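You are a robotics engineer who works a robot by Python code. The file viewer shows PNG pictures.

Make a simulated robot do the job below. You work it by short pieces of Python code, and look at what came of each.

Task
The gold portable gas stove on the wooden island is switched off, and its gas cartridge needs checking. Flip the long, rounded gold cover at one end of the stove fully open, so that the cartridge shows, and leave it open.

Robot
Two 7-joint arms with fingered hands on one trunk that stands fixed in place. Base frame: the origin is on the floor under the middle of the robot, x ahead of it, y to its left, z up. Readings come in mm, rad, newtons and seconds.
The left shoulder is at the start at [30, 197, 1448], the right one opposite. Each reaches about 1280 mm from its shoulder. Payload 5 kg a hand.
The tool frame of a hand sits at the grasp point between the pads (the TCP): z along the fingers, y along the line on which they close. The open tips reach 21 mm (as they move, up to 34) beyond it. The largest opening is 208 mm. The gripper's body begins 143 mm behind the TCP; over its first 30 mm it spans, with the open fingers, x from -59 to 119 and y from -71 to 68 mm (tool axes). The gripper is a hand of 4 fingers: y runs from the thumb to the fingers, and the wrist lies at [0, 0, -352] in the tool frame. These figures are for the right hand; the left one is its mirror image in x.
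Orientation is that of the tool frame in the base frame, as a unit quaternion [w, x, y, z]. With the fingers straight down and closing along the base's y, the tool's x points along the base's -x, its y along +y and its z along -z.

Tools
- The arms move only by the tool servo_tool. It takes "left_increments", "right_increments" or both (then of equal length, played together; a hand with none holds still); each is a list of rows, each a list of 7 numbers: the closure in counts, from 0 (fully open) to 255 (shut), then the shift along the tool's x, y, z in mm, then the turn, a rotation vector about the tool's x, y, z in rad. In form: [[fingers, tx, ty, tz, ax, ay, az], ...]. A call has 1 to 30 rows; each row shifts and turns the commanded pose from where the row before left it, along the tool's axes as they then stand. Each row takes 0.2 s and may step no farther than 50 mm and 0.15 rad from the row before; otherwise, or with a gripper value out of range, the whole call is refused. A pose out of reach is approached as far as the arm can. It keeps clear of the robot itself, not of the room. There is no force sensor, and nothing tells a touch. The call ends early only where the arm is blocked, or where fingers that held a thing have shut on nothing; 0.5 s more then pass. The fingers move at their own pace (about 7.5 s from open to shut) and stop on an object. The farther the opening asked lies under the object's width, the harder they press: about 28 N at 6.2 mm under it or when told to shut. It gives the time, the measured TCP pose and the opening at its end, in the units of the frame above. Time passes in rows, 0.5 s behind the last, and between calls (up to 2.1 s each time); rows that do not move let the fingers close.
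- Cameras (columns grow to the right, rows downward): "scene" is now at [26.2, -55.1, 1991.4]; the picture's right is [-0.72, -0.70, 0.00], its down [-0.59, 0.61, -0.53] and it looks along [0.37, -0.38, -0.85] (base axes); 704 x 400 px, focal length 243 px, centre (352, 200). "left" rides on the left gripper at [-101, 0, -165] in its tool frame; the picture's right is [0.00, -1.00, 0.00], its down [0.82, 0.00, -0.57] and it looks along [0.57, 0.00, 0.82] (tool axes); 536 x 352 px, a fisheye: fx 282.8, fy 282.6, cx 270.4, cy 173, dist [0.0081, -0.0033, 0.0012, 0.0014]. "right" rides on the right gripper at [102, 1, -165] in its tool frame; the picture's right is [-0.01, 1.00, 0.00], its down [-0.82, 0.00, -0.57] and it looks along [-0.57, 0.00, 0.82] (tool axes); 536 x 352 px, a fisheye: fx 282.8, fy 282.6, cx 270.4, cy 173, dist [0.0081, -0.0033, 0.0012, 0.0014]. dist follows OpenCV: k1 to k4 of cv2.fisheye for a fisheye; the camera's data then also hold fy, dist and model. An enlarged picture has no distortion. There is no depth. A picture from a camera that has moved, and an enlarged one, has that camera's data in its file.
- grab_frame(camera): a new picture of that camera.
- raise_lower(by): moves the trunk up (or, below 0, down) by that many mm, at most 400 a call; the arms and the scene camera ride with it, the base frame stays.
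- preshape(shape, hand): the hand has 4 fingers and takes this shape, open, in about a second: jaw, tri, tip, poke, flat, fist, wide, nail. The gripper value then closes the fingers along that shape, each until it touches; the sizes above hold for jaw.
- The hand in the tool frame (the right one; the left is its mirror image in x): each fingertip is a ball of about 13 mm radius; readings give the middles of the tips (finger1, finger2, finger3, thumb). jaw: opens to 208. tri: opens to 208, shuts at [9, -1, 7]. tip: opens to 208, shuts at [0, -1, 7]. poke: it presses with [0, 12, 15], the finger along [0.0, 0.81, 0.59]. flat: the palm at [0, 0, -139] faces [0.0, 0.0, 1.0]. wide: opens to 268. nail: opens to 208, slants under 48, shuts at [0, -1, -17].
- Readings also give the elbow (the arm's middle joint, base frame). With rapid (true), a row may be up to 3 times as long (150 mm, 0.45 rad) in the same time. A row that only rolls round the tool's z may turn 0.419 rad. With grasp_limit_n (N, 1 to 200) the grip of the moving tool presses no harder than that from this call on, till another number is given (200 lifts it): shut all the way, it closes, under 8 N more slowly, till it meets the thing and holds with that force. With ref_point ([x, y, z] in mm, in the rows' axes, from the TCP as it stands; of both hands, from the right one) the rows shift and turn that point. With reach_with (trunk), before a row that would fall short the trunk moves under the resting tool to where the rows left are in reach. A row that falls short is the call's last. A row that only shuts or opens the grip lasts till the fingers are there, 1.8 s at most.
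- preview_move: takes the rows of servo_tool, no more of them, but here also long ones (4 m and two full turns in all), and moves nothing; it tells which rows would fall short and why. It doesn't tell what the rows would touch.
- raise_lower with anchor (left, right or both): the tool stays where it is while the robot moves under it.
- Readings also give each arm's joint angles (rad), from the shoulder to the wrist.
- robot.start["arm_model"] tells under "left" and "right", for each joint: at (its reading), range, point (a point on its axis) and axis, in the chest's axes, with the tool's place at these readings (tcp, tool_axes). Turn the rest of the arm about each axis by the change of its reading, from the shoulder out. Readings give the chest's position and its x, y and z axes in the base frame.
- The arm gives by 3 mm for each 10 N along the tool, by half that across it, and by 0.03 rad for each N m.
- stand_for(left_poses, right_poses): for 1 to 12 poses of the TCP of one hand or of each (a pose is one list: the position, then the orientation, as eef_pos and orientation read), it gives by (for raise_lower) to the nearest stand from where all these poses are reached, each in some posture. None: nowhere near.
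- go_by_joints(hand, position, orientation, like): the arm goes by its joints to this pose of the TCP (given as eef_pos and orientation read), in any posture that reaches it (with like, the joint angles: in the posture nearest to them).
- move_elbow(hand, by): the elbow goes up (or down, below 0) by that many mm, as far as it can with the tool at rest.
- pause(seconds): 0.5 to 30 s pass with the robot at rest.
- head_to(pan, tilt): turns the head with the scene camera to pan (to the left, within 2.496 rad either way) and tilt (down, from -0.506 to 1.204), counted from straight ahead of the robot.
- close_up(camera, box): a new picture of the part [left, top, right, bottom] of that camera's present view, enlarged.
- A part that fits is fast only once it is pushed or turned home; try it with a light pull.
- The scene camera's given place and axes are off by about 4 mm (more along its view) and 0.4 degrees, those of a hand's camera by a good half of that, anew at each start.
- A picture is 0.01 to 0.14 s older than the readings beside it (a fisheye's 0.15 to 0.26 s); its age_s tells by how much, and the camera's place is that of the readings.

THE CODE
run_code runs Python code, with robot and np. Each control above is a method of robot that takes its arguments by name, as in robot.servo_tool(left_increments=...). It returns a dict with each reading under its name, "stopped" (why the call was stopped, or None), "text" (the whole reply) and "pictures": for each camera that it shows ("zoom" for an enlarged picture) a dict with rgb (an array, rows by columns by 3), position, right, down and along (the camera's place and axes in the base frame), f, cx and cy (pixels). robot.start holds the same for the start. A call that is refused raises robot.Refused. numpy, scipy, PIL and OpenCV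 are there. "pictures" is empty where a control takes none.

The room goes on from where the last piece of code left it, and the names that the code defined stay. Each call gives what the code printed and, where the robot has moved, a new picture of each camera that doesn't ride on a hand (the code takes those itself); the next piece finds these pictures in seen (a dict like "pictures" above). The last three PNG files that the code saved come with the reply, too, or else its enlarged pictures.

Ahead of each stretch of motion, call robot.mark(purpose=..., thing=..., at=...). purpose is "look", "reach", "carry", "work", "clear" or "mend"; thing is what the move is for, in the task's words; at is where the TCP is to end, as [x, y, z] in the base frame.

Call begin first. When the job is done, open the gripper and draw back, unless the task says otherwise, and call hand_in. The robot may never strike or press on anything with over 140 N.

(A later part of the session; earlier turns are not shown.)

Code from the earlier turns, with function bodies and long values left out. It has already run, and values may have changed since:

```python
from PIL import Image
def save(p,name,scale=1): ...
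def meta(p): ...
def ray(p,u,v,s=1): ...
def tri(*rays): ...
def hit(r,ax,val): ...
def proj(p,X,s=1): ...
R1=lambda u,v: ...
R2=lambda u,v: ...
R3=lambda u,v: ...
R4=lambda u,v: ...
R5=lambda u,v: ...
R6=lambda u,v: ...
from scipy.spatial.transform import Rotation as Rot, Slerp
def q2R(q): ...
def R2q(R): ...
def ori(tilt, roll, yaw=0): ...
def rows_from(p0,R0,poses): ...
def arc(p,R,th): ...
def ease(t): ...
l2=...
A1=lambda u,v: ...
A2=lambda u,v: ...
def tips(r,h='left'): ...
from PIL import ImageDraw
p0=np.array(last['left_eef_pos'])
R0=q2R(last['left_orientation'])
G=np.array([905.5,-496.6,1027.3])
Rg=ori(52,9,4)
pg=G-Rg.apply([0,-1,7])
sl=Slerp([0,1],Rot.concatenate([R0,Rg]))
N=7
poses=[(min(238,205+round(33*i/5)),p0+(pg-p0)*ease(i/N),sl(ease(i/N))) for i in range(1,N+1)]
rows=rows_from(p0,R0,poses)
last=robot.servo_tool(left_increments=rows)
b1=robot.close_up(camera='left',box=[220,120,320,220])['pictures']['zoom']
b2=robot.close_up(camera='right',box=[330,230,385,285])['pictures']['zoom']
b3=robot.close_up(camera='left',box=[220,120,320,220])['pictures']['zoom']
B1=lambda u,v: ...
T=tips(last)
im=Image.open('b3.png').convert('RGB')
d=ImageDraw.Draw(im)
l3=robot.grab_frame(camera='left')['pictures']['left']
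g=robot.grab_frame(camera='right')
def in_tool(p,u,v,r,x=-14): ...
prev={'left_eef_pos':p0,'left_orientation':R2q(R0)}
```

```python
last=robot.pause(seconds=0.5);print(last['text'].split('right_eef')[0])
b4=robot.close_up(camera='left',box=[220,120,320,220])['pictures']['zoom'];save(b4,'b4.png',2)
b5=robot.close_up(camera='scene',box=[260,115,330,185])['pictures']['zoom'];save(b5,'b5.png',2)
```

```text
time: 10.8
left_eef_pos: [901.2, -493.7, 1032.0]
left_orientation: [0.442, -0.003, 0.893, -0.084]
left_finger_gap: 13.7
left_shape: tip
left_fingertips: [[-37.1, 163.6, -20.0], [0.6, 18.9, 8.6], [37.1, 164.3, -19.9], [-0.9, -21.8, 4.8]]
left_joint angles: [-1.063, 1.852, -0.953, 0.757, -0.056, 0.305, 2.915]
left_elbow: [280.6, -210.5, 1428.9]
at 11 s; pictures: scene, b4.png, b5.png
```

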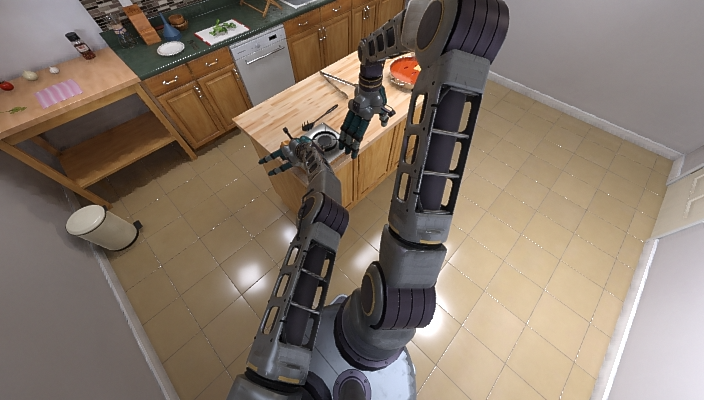

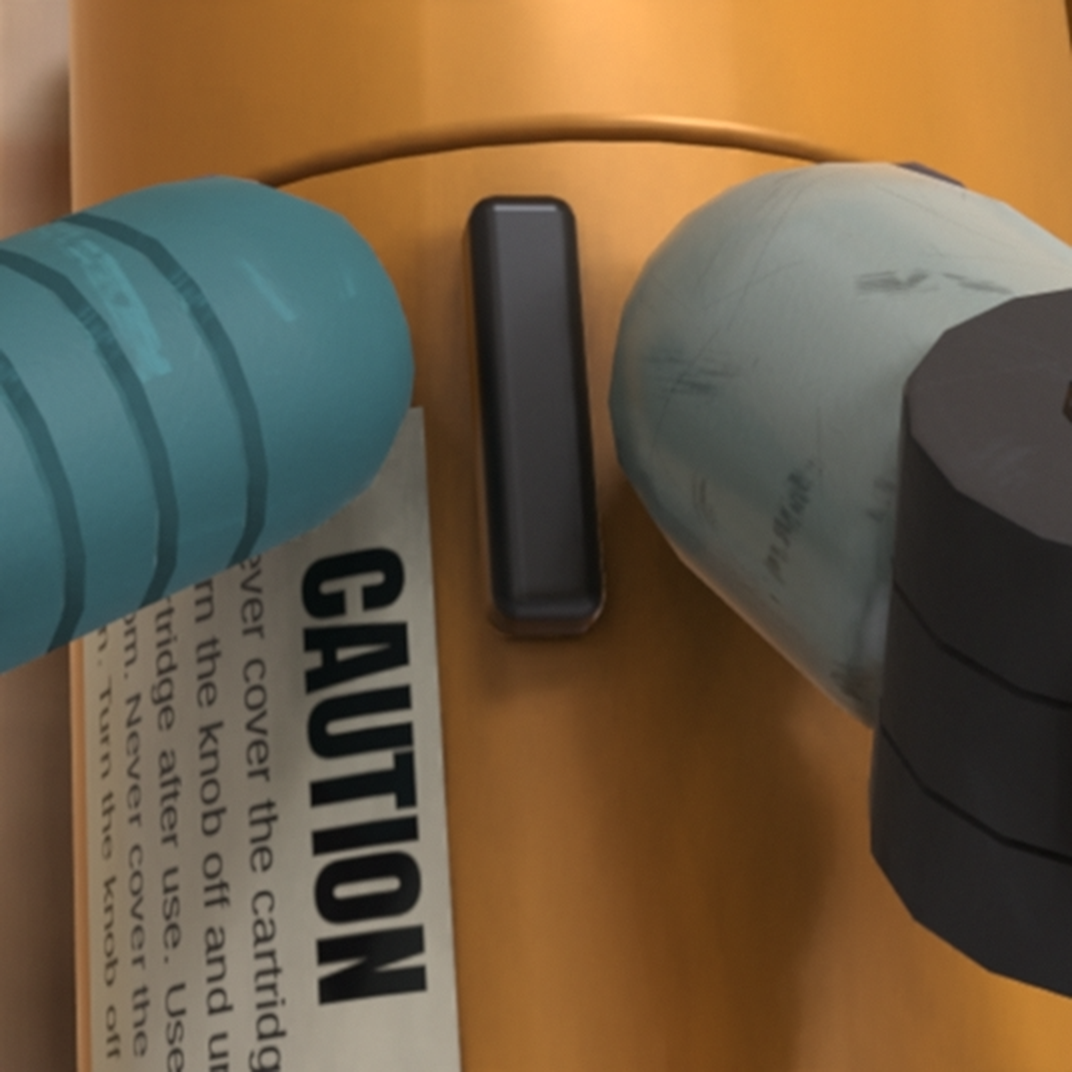

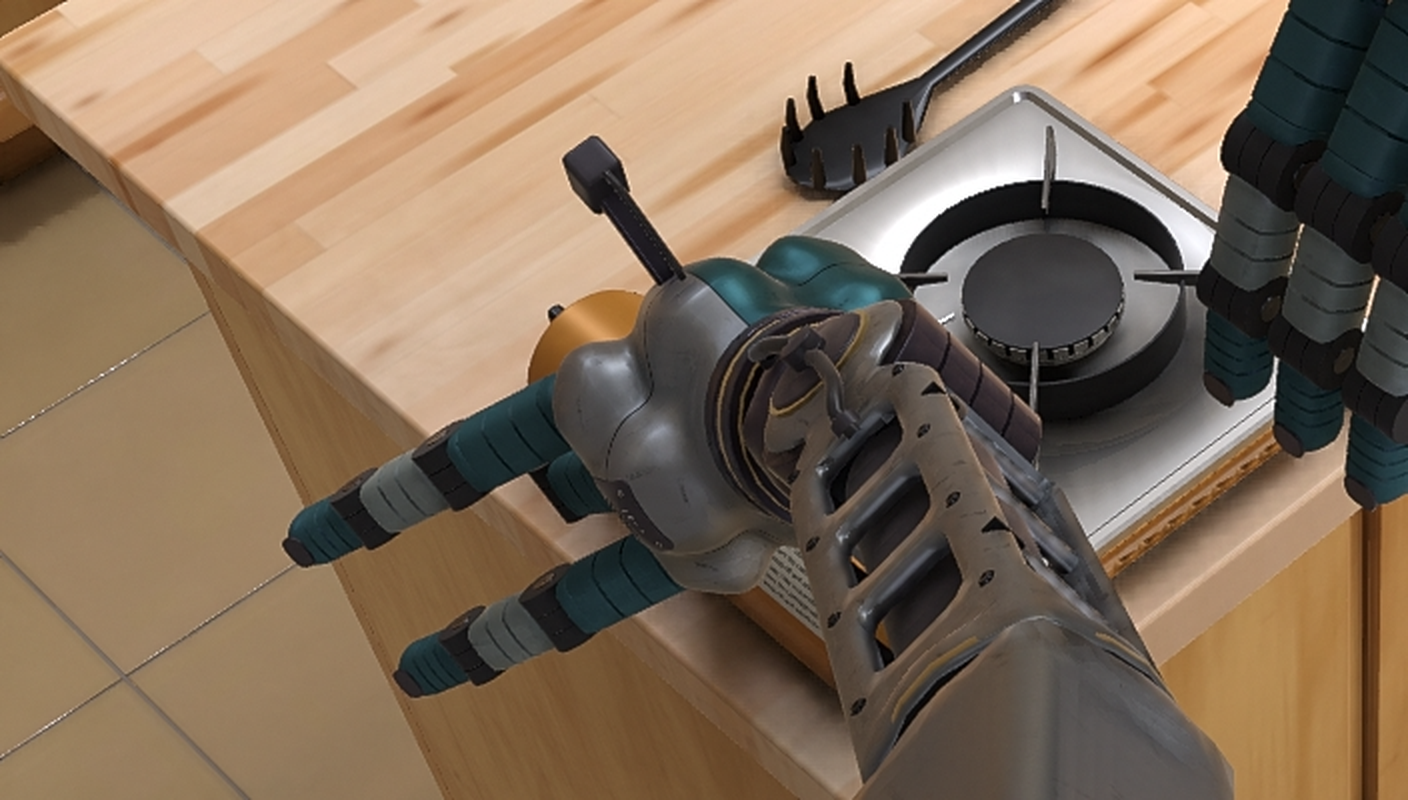

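```python
p0=np.array(last['left_eef_pos']);R0=q2R(last['left_orientation'])
p1=p0+[0,-1.0,-2.5]
rows=rows_from(p0,R0,[(238,p1,R0),(255,p1,R0),(255,p1,R0),(255,p1,R0)])
robot.mark(purpose='reach',thing='black tab of the gold cover',at=[float(a) for a in p1.round()])
last=robot.servo_tool(left_increments=rows,grasp_limit_n=10);print(last['text'].split('right_eef')[0],last['stopped']);print(p1,tips(last).round(1))
c1=robot.close_up(camera='left',box=[220,120,320,220])['pictures']['zoom'];save(c1,'c1.png',2)
c2=robot.close_up(camera='right',box=[300,145,420,285])['pictures']['zoom'];save(c2,'c2.png',2)
```

```text
time: 12.8
left_eef_pos: [900.5, -492.7, 1032.7]
left_orientation: [0.443, -0.003, 0.893, -0.084]
left_finger_gap: 3.2
left_shape: tip
left_fingertips: [[-37.2, 133.4, 1.3], [-0.2, 9.4, 7.1], [37.3, 133.4, 1.7], [0.2, -15.5, 3.9]]
left_joint angles: [-1.063, 1.855, -0.962, 0.754, -0.056, 0.307, 2.922]
left_elbow: [280.9, -211.9, 1427.7]
 None
[ 901.2 -494.7 1029.5] [[ 933.3 -358.4 1041. ]
 [ 906.9 -484.5 1027.2]
 [ 888.4 -364.4  981.9]
 [ 902.4 -508.6 1032.6]]
at 13 s; pictures: scene, c1.png, c2.png
```

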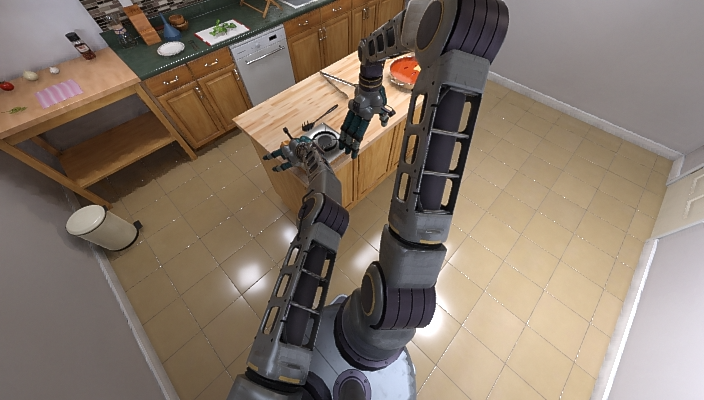

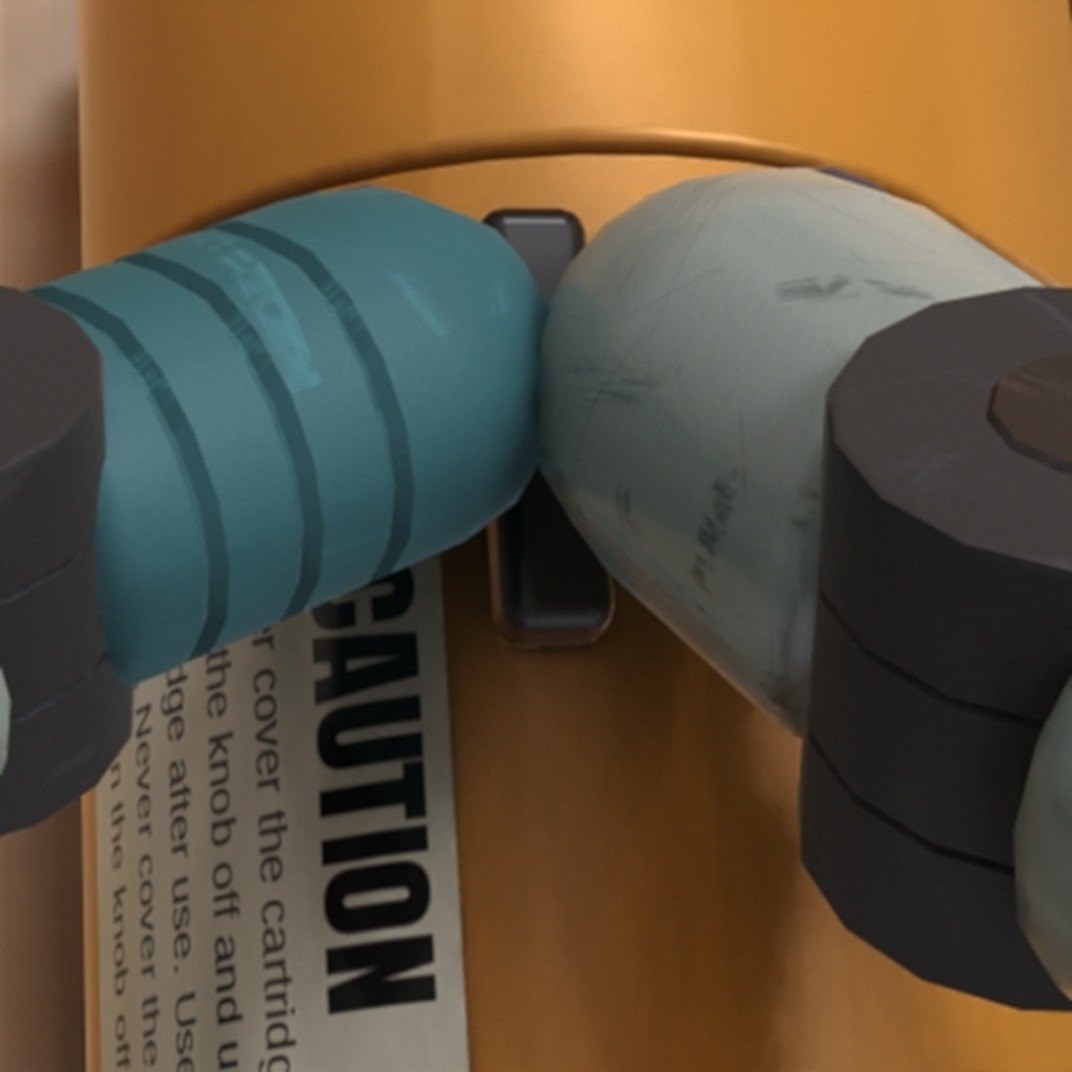

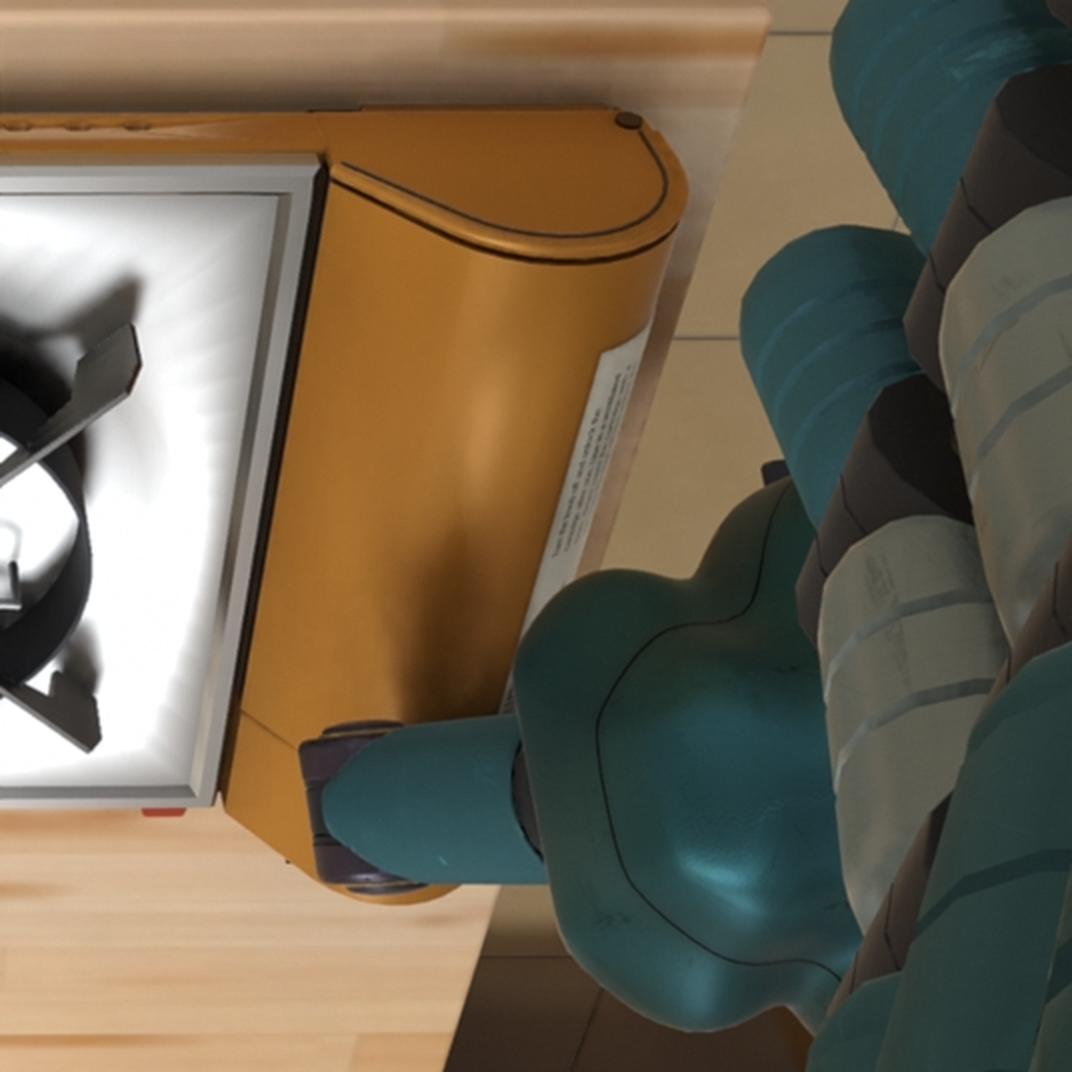

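```python
H=np.array([905,-469,953.5])
pc0=p1.copy();Rc0=R0
ths=[2,6,11,17,23,29,33,35]
poses=[(255,*arc(pc0,Rc0,t)) for t in ths]
rows=rows_from(pc0,Rc0,poses)
pv=robot.preview_move(left_increments=rows);print(pv['text'])
robot.mark(purpose='work',thing='gold cover',at=[float(a) for a in arc(pc0,Rc0,85)[0].round()])
last=robot.servo_tool(left_increments=rows);print(last['text'].split('right_eef')[0],last['stopped']);print(poses[-1][1],R2q(poses[-1][2]),tips(last).round(1))
d1=robot.close_up(camera='left',box=[220,120,320,220])['pictures']['zoom'];save(d1,'d1.png',2)
d2=robot.close_up(camera='right',box=[300,145,420,285])['pictures']['zoom'];save(d2,'d2.png',2)
d3=robot.grab_frame(camera='left')['pictures']['left'];save(d3,'d3.png',2)
```

```text
every row is in reach
left fingertips at the last pose, as now bent (base frame): [[934.0, -333.0, 959.0], [906.0, -444.0, 1021.0], [888.0, -372.0, 916.0], [902.0, -460.0, 1039.0]]
time: 14.7
left_eef_pos: [901.3, -451.5, 1029.8]
left_orientation: [0.426, -0.123, 0.836, -0.325]
left_finger_gap: 0.0
left_shape: tip
left_fingertips: [[-37.4, 157.9, -13.2], [-0.4, 9.1, 9.2], [37.3, 157.1, -14.1], [0.0, -15.4, 5.9]]
left_joint angles: [-0.944, 1.656, -0.628, 1.206, 0.239, -0.466, 2.672]
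left_elbow: [325.9, -177.1, 1505.1]
 stopped in row 7 (left hand): the held thing left the tool; the commanded pose is now the measured one
[ 901.2        -446.46039838 1030.49646978] [0.4206664362675135, -0.1357813971509963, 0.8264603654798254, -0.34866377195898496] [[ 924.8 -307.9  956.8]
 [ 909.5 -448.4 1020.2]
 [ 878.7 -344.1  910.5]
 [ 904.9 -465.8 1037.3]]
at 15 s; pictures: scene, d1.png, d2.png, d3.png
```

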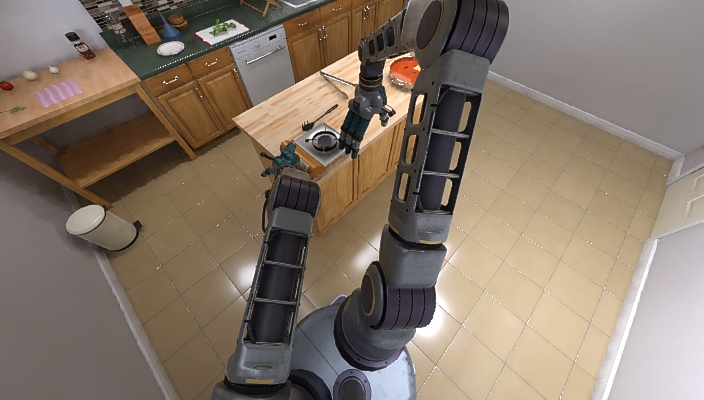

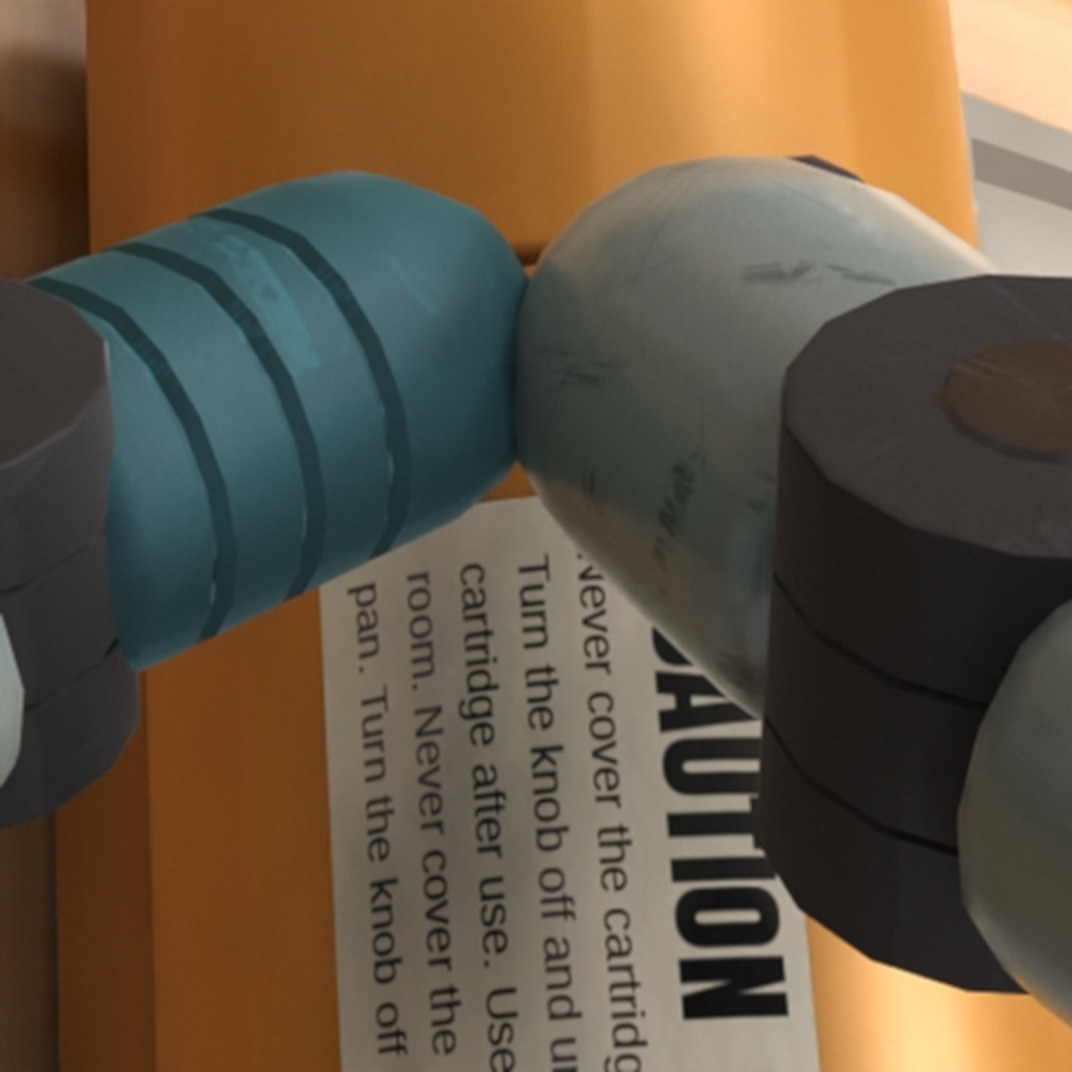

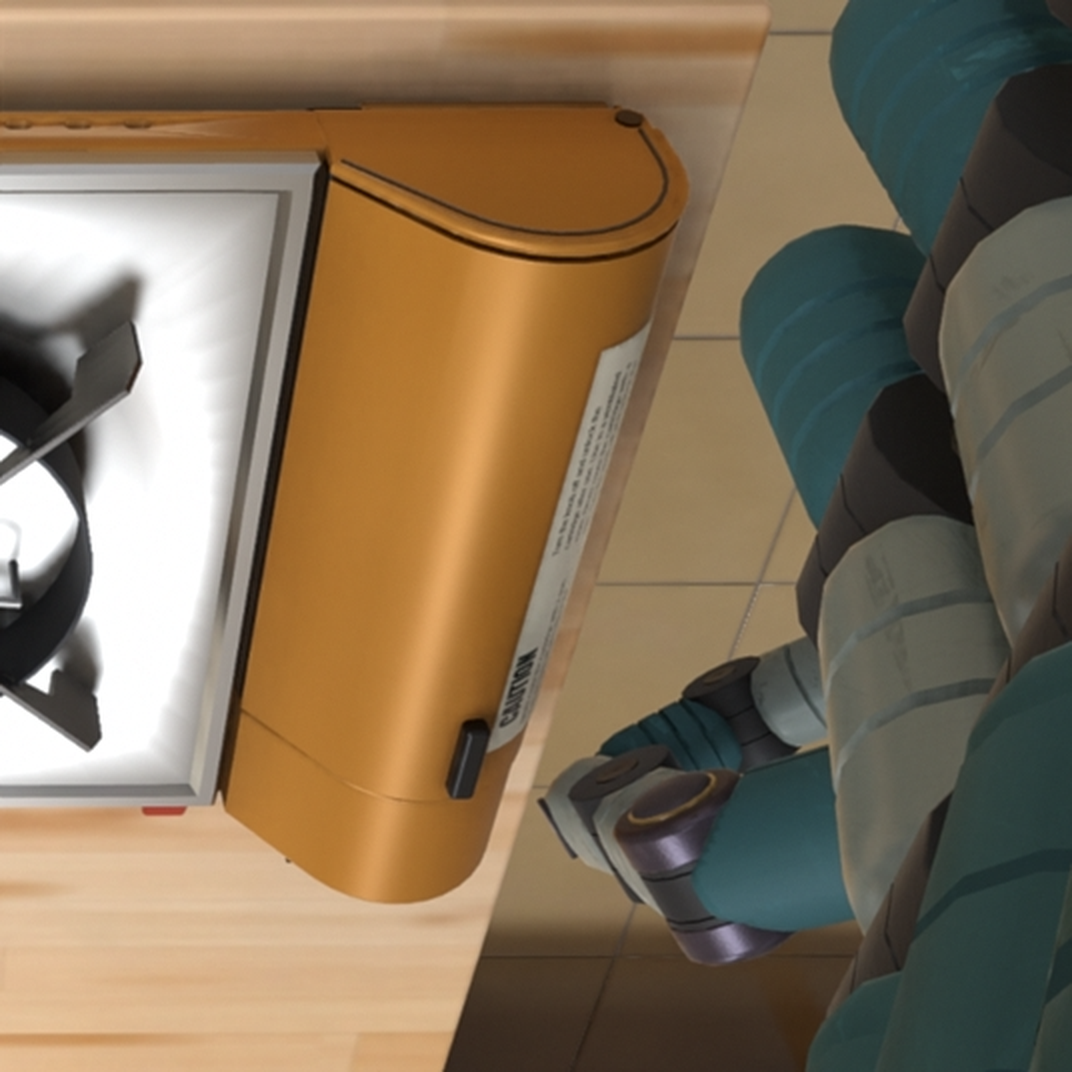

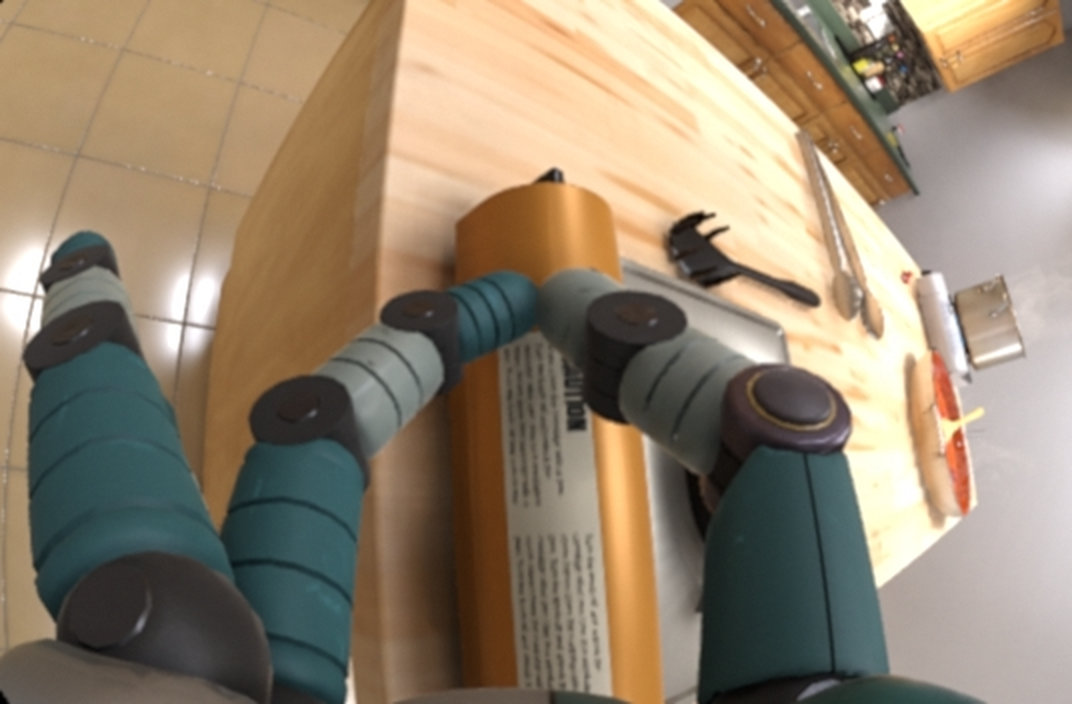

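```python
e1=robot.close_up(camera='left',box=[170,200,340,352])['pictures']['zoom'];save(e1,'e1.png',2)
e2=robot.close_up(camera='right',box=[345,230,405,290])['pictures']['zoom'];save(e2,'e2.png',2)
e3=robot.close_up(camera='scene',box=[285,140,335,190])['pictures']['zoom'];save(e3,'e3.png',2)
```

```text
at 15 s; pictures: e1.png, e2.png, e3.png
```

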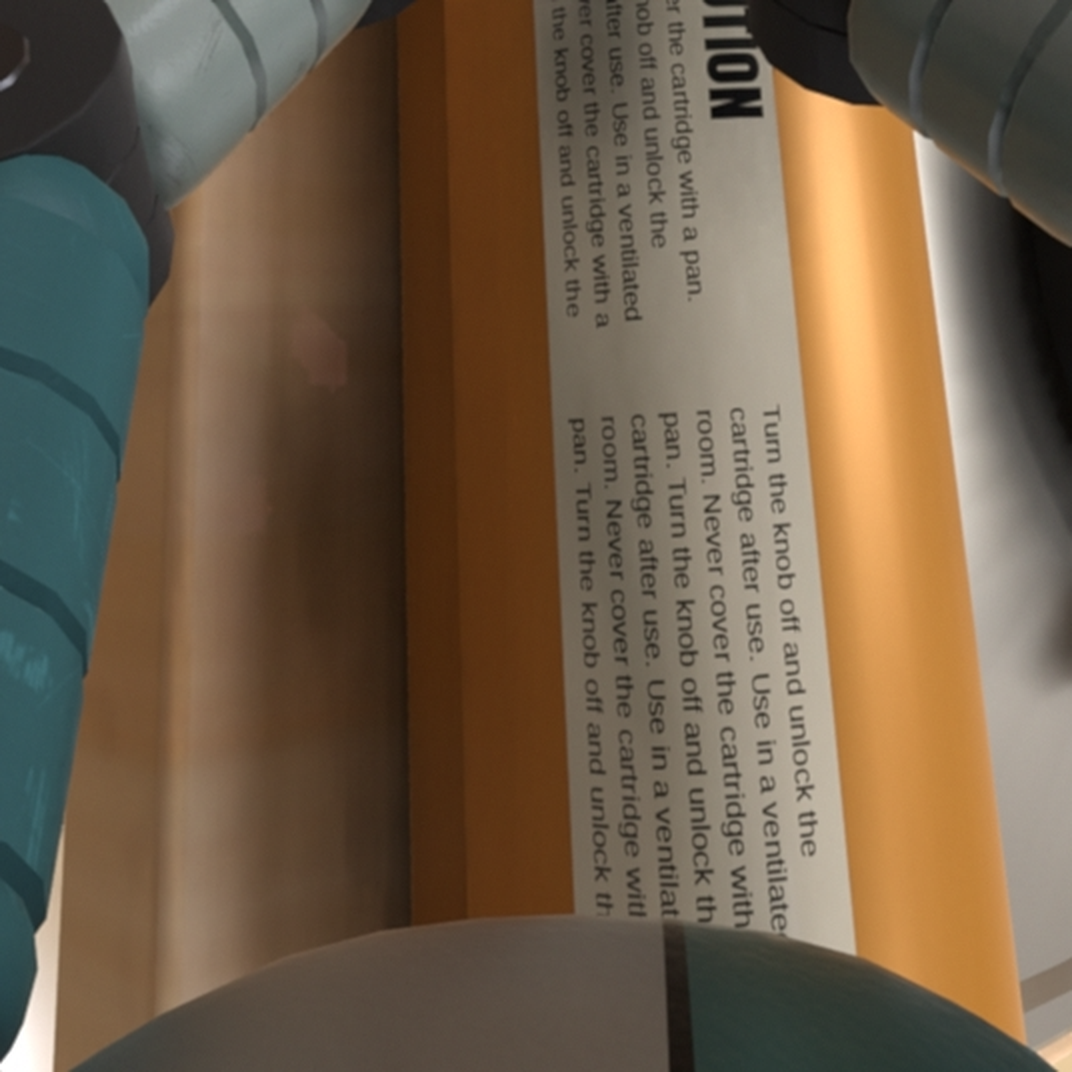

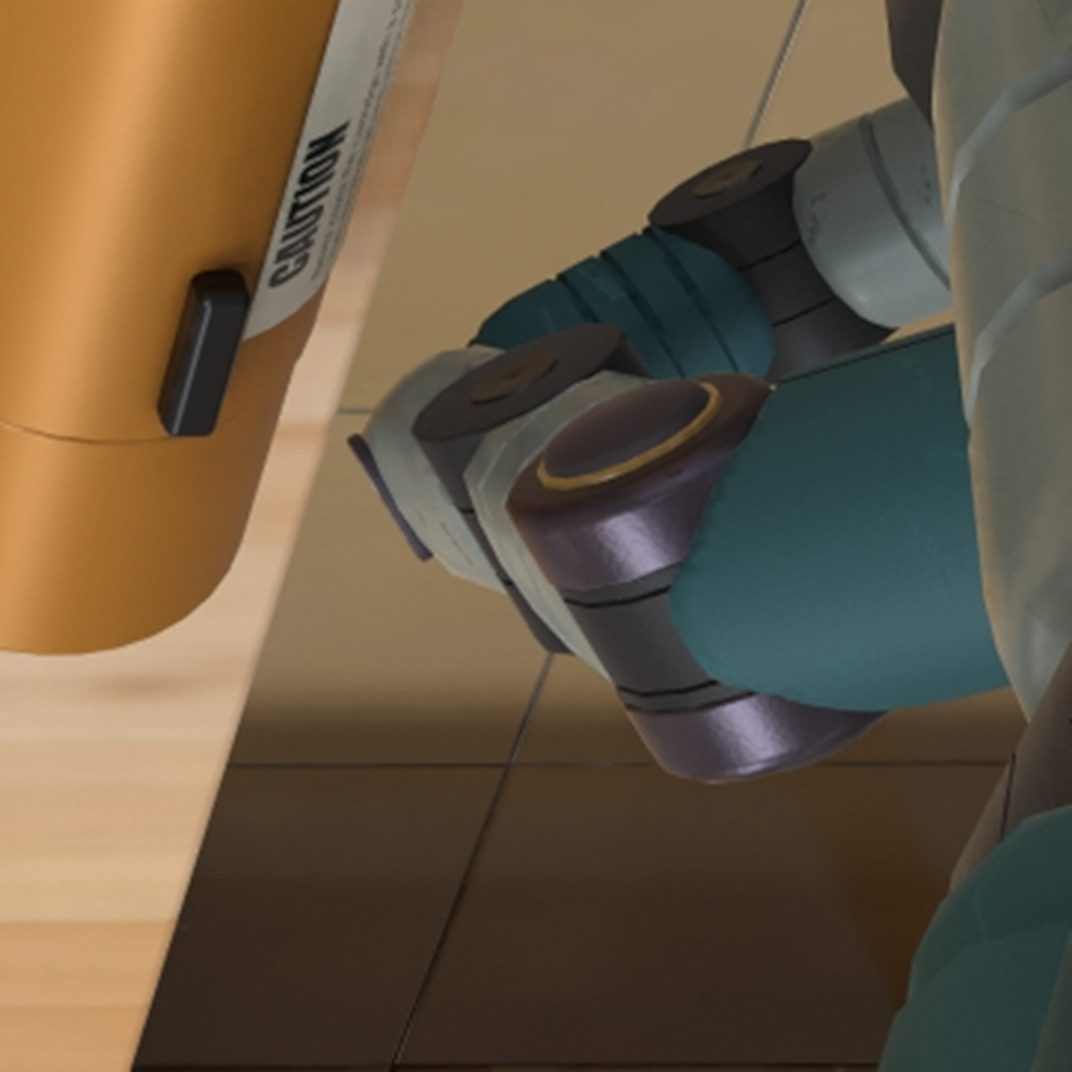

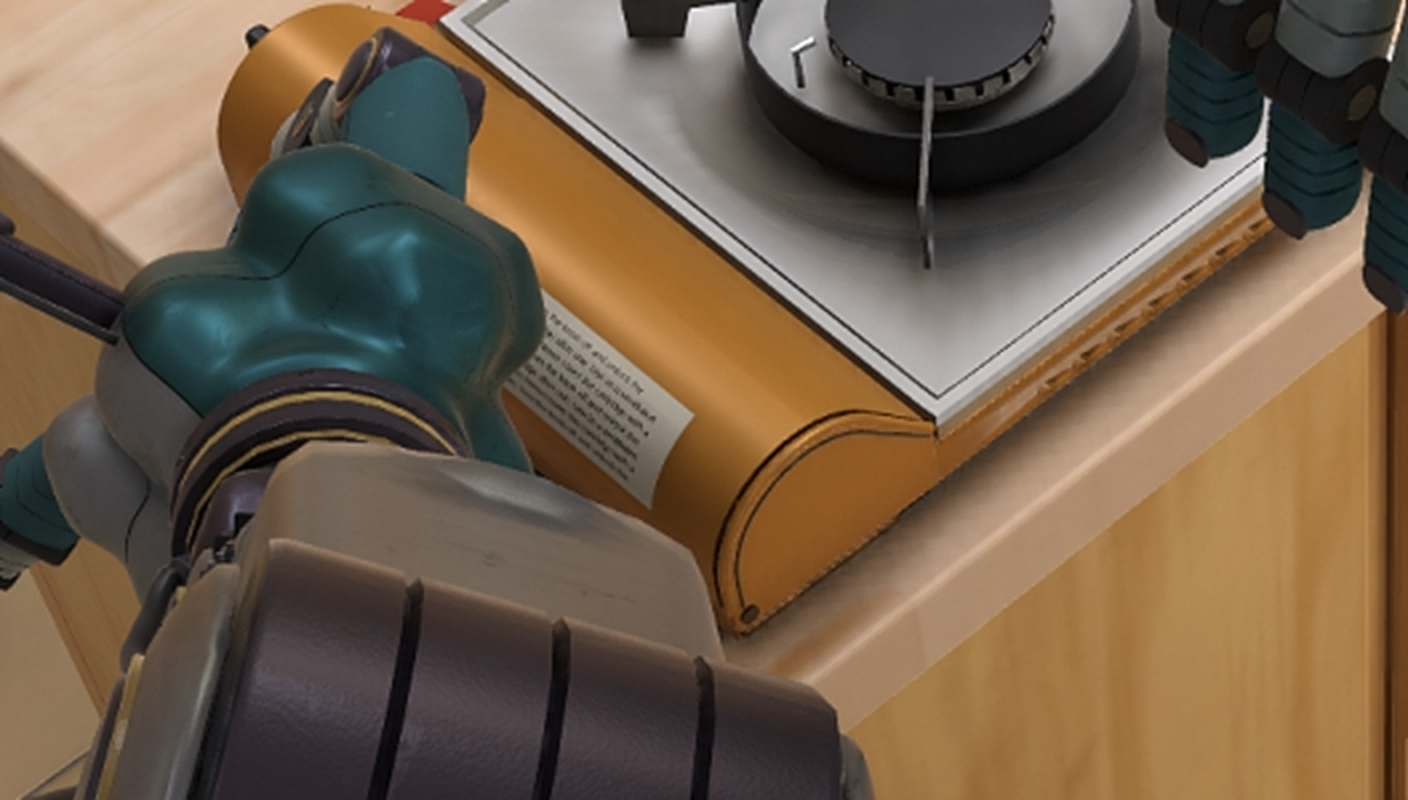

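```python
B4=lambda u,v:ray(b4,u,v,2)
tf=hit(B4(522,204),2,1020.5);sm=hit(B4(520,145),2,1015);print('tab far top',tf,'seam',sm)
tfr=hit(R4(513,600),2,1021);print('right: tab far top',tfr)
xs=tfr[0]+(sm[0]-tf[0])
P=np.array([hit(R4(*uv),0,xs) for uv in [(40,410),(100,452),(170,503),(240,552),(290,579),(340,597),(400,608),(450,609),(480,606)]]);print(P)
# near end, x chosen so that the crest is as high as at the seam
for xn in (720,721,722):
    Pn=np.array([hit(R6(*uv),0,xn) for uv in [(181,490),(300,547),(420,605),(500,639),(580,660),(690,670),(780,661),(850,639),(900,610),(920,585)]]);print(xn,Pn[:,1:].tolist(),'rivet',hit(R6(815,360),0,xn-5.4))
from scipy.optimize import least_squares
Pn=np.array([hit(R6(*uv),0,721) for uv in [(420,605),(500,639),(580,660),(690,670),(780,661),(850,639),(900,610),(920,585)]])
f=least_squares(lambda c:np.hypot(Pn[:,1]-c[0],Pn[:,2]-c[1])-c[2],[-504,977,39]);print(f.x,f.fun.round(2))
# lower edge of the cover from two left views
E1=lambda u,v:ray(e1,u,v,2)
def yz(*rs):
    A=[];b=[]
    for o,d in rs:
        n=np.array([-d[2],d[1]]);n/=np.linalg.norm(n);A.append(n);b.append(n@o[1:])
    return np.linalg.lstsq(np.array(A),np.array(b),rcond=None)[0].round(1)
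print('outer side y from a1 silhouette',hit(A1(278,800),2,977))
for yy in (-461,-463):
    print(yy,'step',hit(E1(457,500),1,yy),hit(R5(331,98),1,yy),'bottom',hit(E1(405,500),1,yy),hit(R5(221,134),1,yy))
```

```text
tab far top [ 920.8 -495.  1020.5] seam [ 928.  -496.1 1015. ]
right: tab far top [ 924.  -495.3 1021. ]
[[ 931.2 -556.   979.8]
 [ 931.2 -548.2  988. ]
 [ 931.2 -539.5  997.6]
 [ 931.2 -530.8 1006.7]
 [ 931.2 -524.5 1011.6]
 [ 931.2 -517.8 1014.8]
 [ 931.2 -509.5 1016.8]
 [ 931.2 -502.2 1017. ]
 [ 931.2 -497.6 1016.5]]
720 [[-555.7, 980.3], [-543.9, 992.8], [-532.4, 1005.0], [-524.8, 1011.9], [-516.6, 1016.2], [-504.4, 1018.2], [-493.4, 1016.5], [-483.7, 1012.2], [-475.8, 1006.4], [-471.6, 1001.3]] rivet [ 714.6 -471.1  959.3]
721 [[-555.2, 978.9], [-543.4, 991.4], [-531.9, 1003.6], [-524.3, 1010.6], [-516.1, 1014.8], [-503.8, 1016.9], [-492.7, 1015.2], [-483.0, 1010.9], [-475.0, 1005.1], [-470.8, 999.9]] rivet [ 715.6 -470.3  957.7]
722 [[-554.8, 977.4], [-542.9, 990.0], [-531.4, 1002.2], [-523.7, 1009.2], [-515.5, 1013.5], [-503.2, 1015.5], [-492.1, 1013.8], [-482.3, 1009.5], [-474.3, 1003.7], [-470.1, 998.5]] rivet [ 716.6 -469.5  956.1]
[-503.00785371  977.9257197    38.87745811] [-0.23  0.12  0.25  0.1  -0.2  -0.31  0.15  0.11]
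outer side y from a1 silhouette [ 866.4 -462.   977. ]
-461 step [ 815. -461.  970.] [ 928.9 -461.   963.4] bottom [ 814.7 -461.   955.8] [ 928.9 -461.   948. ]
-463 step [ 814.7 -463.   967. ] [ 929.4 -463.   961.2] bottom [ 814.5 -463.   952.6] [ 929.4 -463.   945.6]
at 15 s; pictures: none, as the robot has not moved
```

```python
C=np.array([905,-504.7,978.]);H=np.array([905,-471,955.5])
psi=np.radians(38);nn=np.array([0,-np.sin(psi),np.cos(psi)])
TH=np.array([0,-70,5.5]);GC=120
R1_=ori(52,22,4);ball=C+(53.9+3)*nn;pt=ball-R1_.apply(TH)
p0=np.array(last['left_eef_pos']);R0=q2R(last['left_orientation'])
sl=Slerp([0,1],Rot.concatenate([R0,R1_]));N=24;poses=[]
b0=p0+R0.apply(TH);bc=ball+np.array([0,-8,25.])
for i in range(1,N+1):
    s=ease((i/N)**1.7);g=max(GC,255-round(135*i/19));R=sl(s)
    p=(1-s)**2*b0+2*s*(1-s)*bc+s*s*ball-R.apply(TH);poses.append((g,p,R))
    gl=max(GC,255-6.8*max(0,i-2));h=104*(1-gl/255)
    t=p+R.apply([0,-h-15,5.5]);f=p+R.apply([0,h+13,8])
    print(i,g,'thumb clr',round(np.linalg.norm((t-C)[1:])-53.9,1),'finger clr',round(np.linalg.norm((f-C)[1:])-51.9,1),f.round())
rows=rows_from(p0,R0,poses)
print(robot.preview_move(left_increments=rows)['text'])
def drag(b0,roll0,th,roll,H):
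    b=H+Rot.from_euler('x',-th,degrees=True).apply(b0-H);R=ori(52,roll,4);return b-R.apply(TH),R
chk=[poses[-1]]+[(GC,*drag(ball,22,t,22+0.48*t,H)) for t in range(10,131,10)]
print(robot.preview_move(left_increments=rows_from(p0,R0,chk))['text'])
for g,p,R in chk: print((p+R.apply(TH)).round(),(p+R.apply([0,68,8])).round(),(p+R.apply([37,163,-18])).round())
```

```text
1 248 thumb clr 17.2 finger clr 19.8 [ 909. -445. 1018.]
2 241 thumb clr 17.1 finger clr 19.8 [ 909. -445. 1018.]
3 234 thumb clr 17.4 finger clr 20.5 [ 909. -443. 1016.]
4 227 thumb clr 17.6 finger clr 21.1 [ 909. -441. 1014.]
5 219 thumb clr 17.7 finger clr 21.6 [ 909. -440. 1012.]
6 212 thumb clr 17.7 finger clr 21.9 [ 910. -438. 1010.]
7 205 thumb clr 17.5 finger clr 22.0 [ 910. -437. 1008.]
8 198 thumb clr 17.0 finger clr 21.9 [ 910. -436. 1006.]
9 191 thumb clr 16.4 finger clr 21.6 [ 911. -436. 1003.]
10 184 thumb clr 15.6 finger clr 21.1 [ 911. -435. 1000.]
11 177 thumb clr 14.6 finger clr 20.5 [ 912. -435.  998.]
12 170 thumb clr 13.6 finger clr 19.9 [ 912. -435.  995.]
13 163 thumb clr 12.6 finger clr 19.4 [ 913. -435.  992.]
14 156 thumb clr 11.6 finger clr 19.3 [ 913. -434.  989.]
15 148 thumb clr 10.6 finger clr 19.5 [ 914. -434.  986.]
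16 141 thumb clr 9.8 finger clr 20.4 [ 914. -433.  984.]
17 134 thumb clr 8.9 finger clr 22.0 [ 915. -431.  981.]
18 127 thumb clr 8.1 finger clr 24.3 [ 915. -428.  978.]
19 120 thumb clr 7.3 finger clr 27.4 [ 916. -425.  976.]
20 120 thumb clr 6.5 finger clr 31.0 [ 916. -422.  974.]
21 120 thumb clr 6.0 finger clr 35.1 [ 916. -418.  972.]
22 120 thumb clr 5.5 finger clr 38.8 [ 917. -414.  970.]
23 120 thumb clr 3.7 finger clr 40.0 [ 917. -413.  970.]
24 120 thumb clr 3.1 finger clr 40.4 [ 917. -413.  970.]
every row is in reach
left fingertips at the last pose, as now bent (base frame): [[927.0, -314.0, 977.0], [912.0, -468.0, 993.0], [883.0, -334.0, 922.0], [908.0, -489.0, 1003.0]]
every row is in reach
left fingertips at the last pose, as now bent (base frame): [[928.0, -312.0, 744.0], [912.0, -370.0, 887.0], [883.0, -371.0, 736.0], [908.0, -370.0, 911.0]]
[ 905. -540. 1023.] [ 917. -413.  970.] [ 880. -327.  921.]
[ 905. -527. 1034.] [ 917. -405.  970.] [ 880. -324.  915.]
[ 905. -513. 1042.] [ 917. -396.  969.] [ 880. -320.  906.]
[ 905. -497. 1048.] [ 917. -387.  965.] [ 880. -316.  897.]
[ 905. -480. 1051.] [ 917. -378.  960.] [ 880. -313.  885.]
[ 905. -464. 1051.] [ 917. -369.  951.] [ 880. -311.  872.]
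[ 905. -447. 1049.] [ 917. -361.  941.] [ 880. -310.  857.]
[ 905. -431. 1043.] [ 917. -355.  929.] [ 880. -310.  841.]
[ 905. -417. 1035.] [ 917. -350.  915.] [ 880. -313.  823.]
[ 905. -404. 1024.] [ 917. -347.  899.] [ 880. -318.  804.]
[ 905. -393. 1011.] [ 917. -347.  882.] [ 880. -326.  785.]
[ 905. -384.  997.] [ 917. -350.  864.] [ 880. -337.  766.]
[ 905. -378.  981.] [ 917. -355.  846.] [ 880. -350.  747.]
[ 905. -375.  965.] [ 917. -363.  828.] [ 880. -367.  729.]
at 15 s; pictures: scene
```

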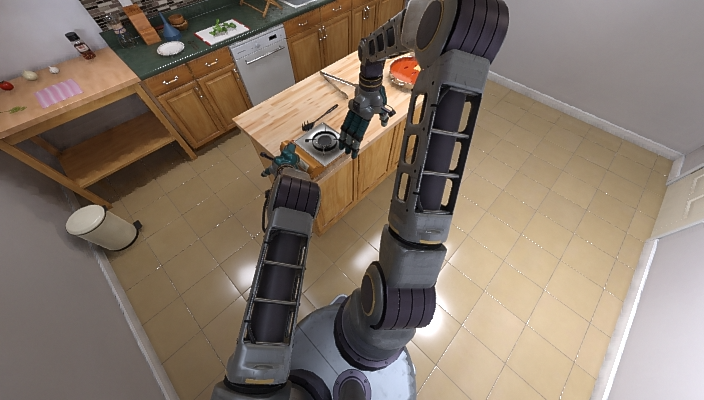

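```python
AM=robot.start['arm_model']['left']
def fk(r):
    q=np.array(r['left_joint angles'])-AM['at'];X=np.array(AM['tcp'],float)
    for j in range(6,-1,-1):
        a=np.array(AM['axis'][j]);a=a/np.linalg.norm(a);o=np.array(AM['point'][j]);X=o+Rot.from_rotvec(a*q[j]).apply(X-o)
    return np.array(r['chest position'])+np.array(r['chest axes']).T@X
def rep(r,want=None):
    print(r['text'].split('right_eef')[0],r['stopped'])
    p=np.array(r['left_eef_pos']);print('meas-fk',(p-fk(r)).round(1),'meas-want',None if want is None else (p-want).round(1),'thumb',tips(r)[3].round(1))
rep(last)
robot.mark(purpose='mend',thing='gold cover',at=[float(a) for a in pt.round()])
last=robot.servo_tool(left_increments=rows);rep(last,pt)
print('clr',np.linalg.norm((tips(last)[3]-C)[1:])-53.9)
f1=robot.close_up(camera='left',box=[230,90,400,260])['pictures']['zoom'];save(f1,'f1.png',2)
f2=robot.close_up(camera='right',box=[300,215,380,295])['pictures']['zoom'];save(f2,'f2.png',2)
```

```text
time: 14.7
left_eef_pos: [901.3, -451.5, 1029.8]
left_orientation: [0.426, -0.123, 0.836, -0.325]
left_finger_gap: 0.0
left_shape: tip
left_fingertips: [[-37.4, 157.9, -13.2], [-0.4, 9.1, 9.2], [37.3, 157.1, -14.1], [0.0, -15.4, 5.9]]
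left_joint angles: [-0.944, 1.656, -0.628, 1.206, 0.239, -0.466, 2.672]
left_elbow: [325.9, -177.1, 1505.1]
 stopped in row 7 (left hand): the held thing left the tool; the commanded pose is now the measured one
meas-fk [ 5.8 -3.9 -8.3] meas-want None thumb [ 904.9 -465.8 1037.3]
time: 20.9
left_eef_pos: [905.0, -473.7, 1000.4]
left_orientation: [0.436, -0.054, 0.879, -0.188]
left_finger_gap: 109.4
left_shape: tip
left_fingertips: [[-36.8, 163.9, -19.8], [0.0, 67.0, 8.2], [36.9, 160.8, -16.5], [0.8, -69.6, 6.2]]
left_joint angles: [-1.068, 1.845, -0.929, 0.958, 0.546, -0.033, 2.485]
left_elbow: [279.1, -213.5, 1432.0]
 None
meas-fk [ 5.4 -3.  -7.3] meas-want [-0.6 -0.3  0.7] thumb [ 904.6 -539.9 1022.7]
clr 2.982843549510733
at 21 s; pictures: scene, f1.png, f2.png
```

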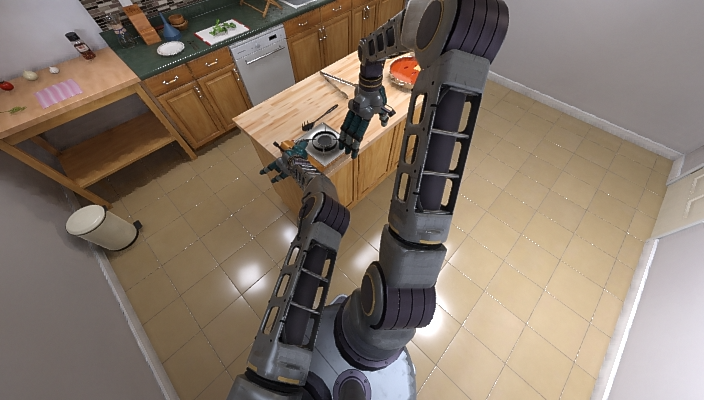

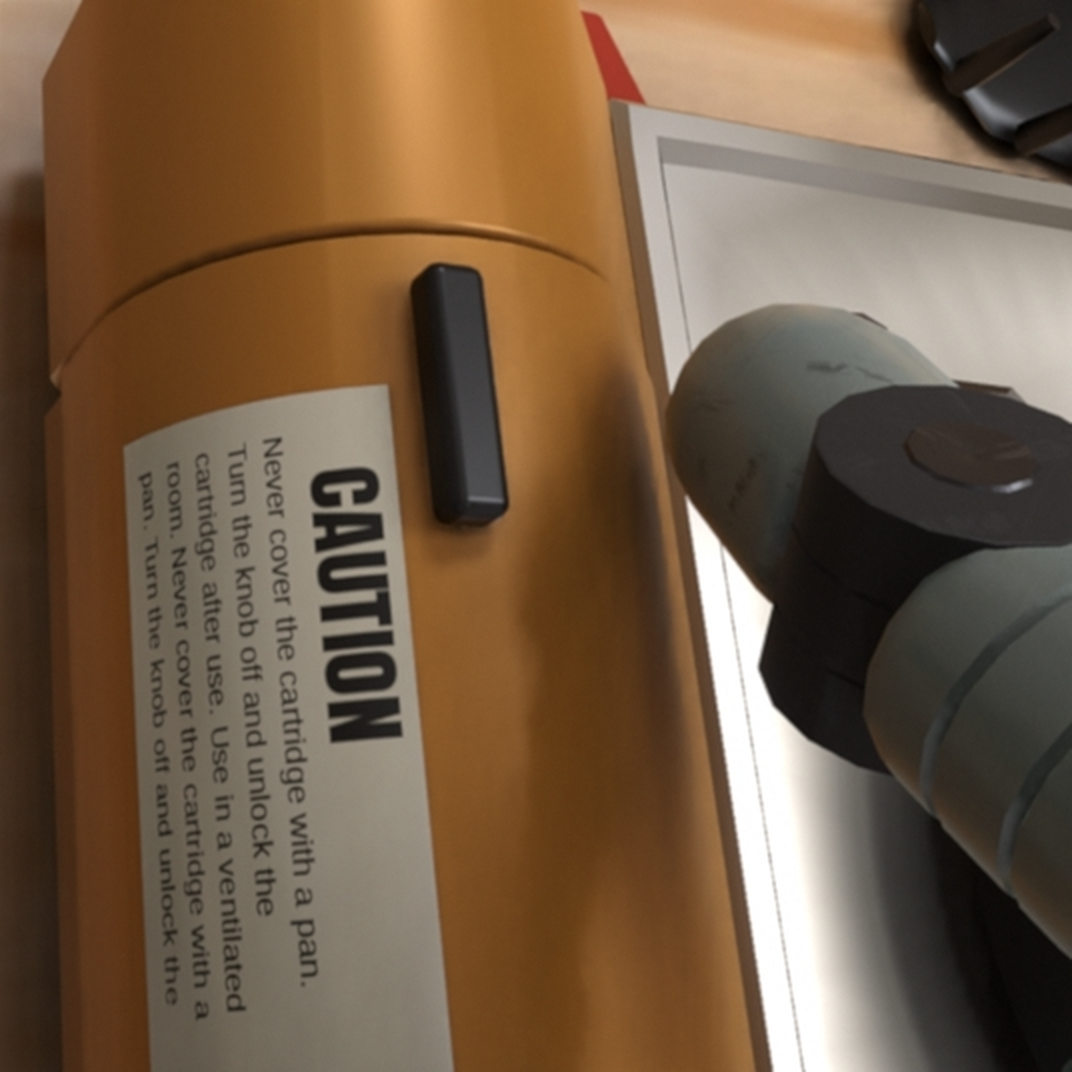

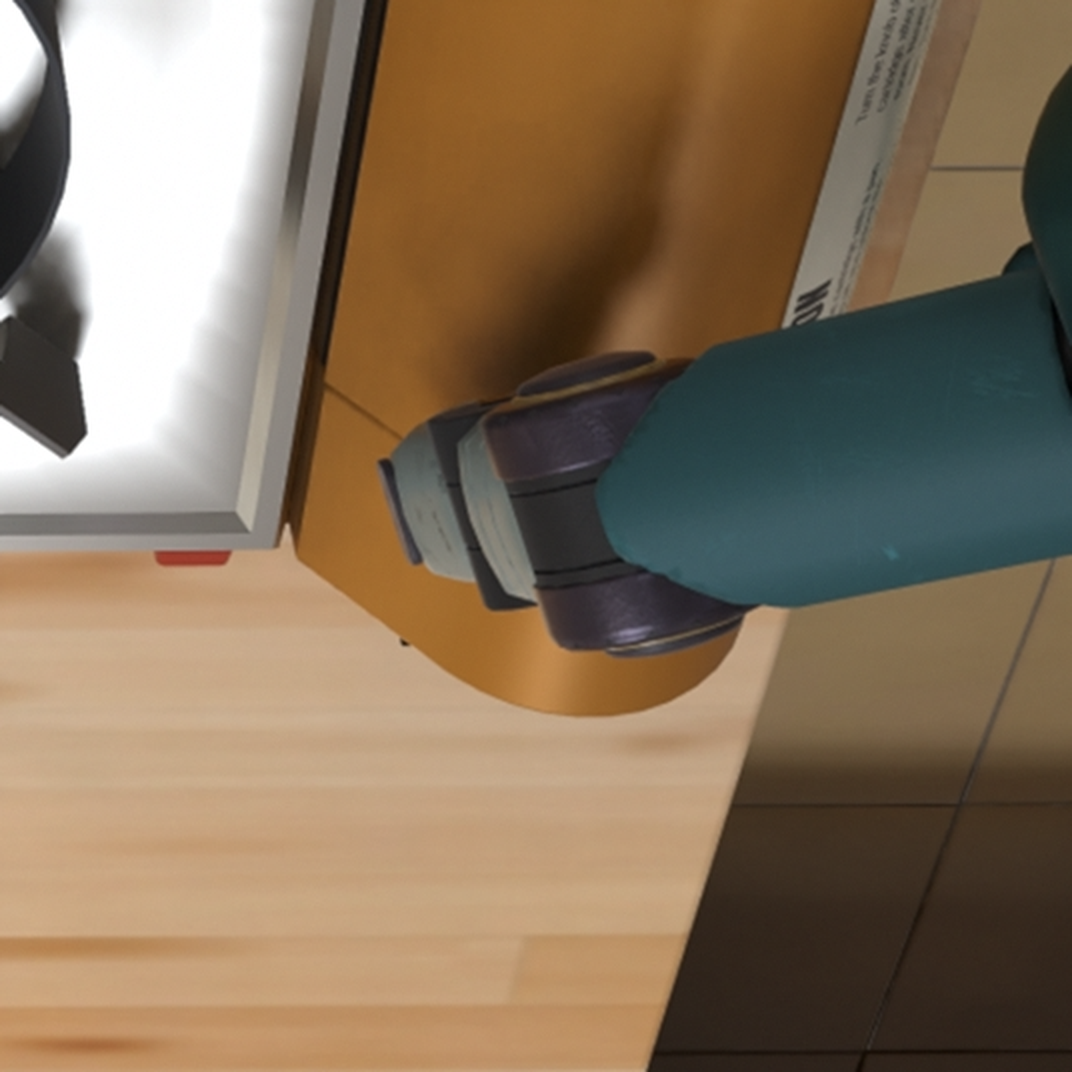

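```python
b0=ball-6.5*nn
def seg(prev,ths,b0,H,rollf=lambda t:22+0.48*t):
    return [(GC,*drag(b0,22,t,rollf(t),H)) for t in ths]
poses=[(GC,pt-4*nn,R1_)]+seg(None,[0.5,3,7,11,14,15],b0,H)
rows=rows_from(pt,R1_,poses)
robot.mark(purpose='work',thing='gold cover',at=[float(a) for a in drag(b0,22,100,70,H)[0].round()])
last=robot.servo_tool(left_increments=rows,grasp_limit_n=20);cur=poses[-1];rep(last,cur[1])
print('R',np.linalg.norm((tips(last)[3]-H)[1:]),np.linalg.norm((b0-H)[1:]))
g1=robot.close_up(camera='left',box=[230,90,400,260])['pictures']['zoom'];save(g1,'g1.png',2)
g2=robot.close_up(camera='right',box=[300,145,420,285])['pictures']['zoom'];save(g2,'g2.png',2)
```

```text
time: 22.6
left_eef_pos: [904.2, -455.5, 1002.8]
left_orientation: [0.432, -0.081, 0.865, -0.241]
left_finger_gap: 110.8
left_shape: tip
left_fingertips: [[-36.8, 163.9, -19.8], [0.0, 67.0, 8.2], [36.9, 160.8, -16.5], [0.1, -70.7, 6.4]]
left_joint angles: [-0.99, 1.737, -0.726, 1.082, 0.429, -0.248, 2.463]
left_elbow: [308.0, -194.6, 1473.6]
 None
meas-fk [ 4.5 -3.6 -6.5] meas-want [-1.4 -1.   1.7] thumb [ 904.4 -519.3 1033.9]
R 92.09442565898297 89.78132207983074
at 23 s; pictures: scene, g1.png, g2.png
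```

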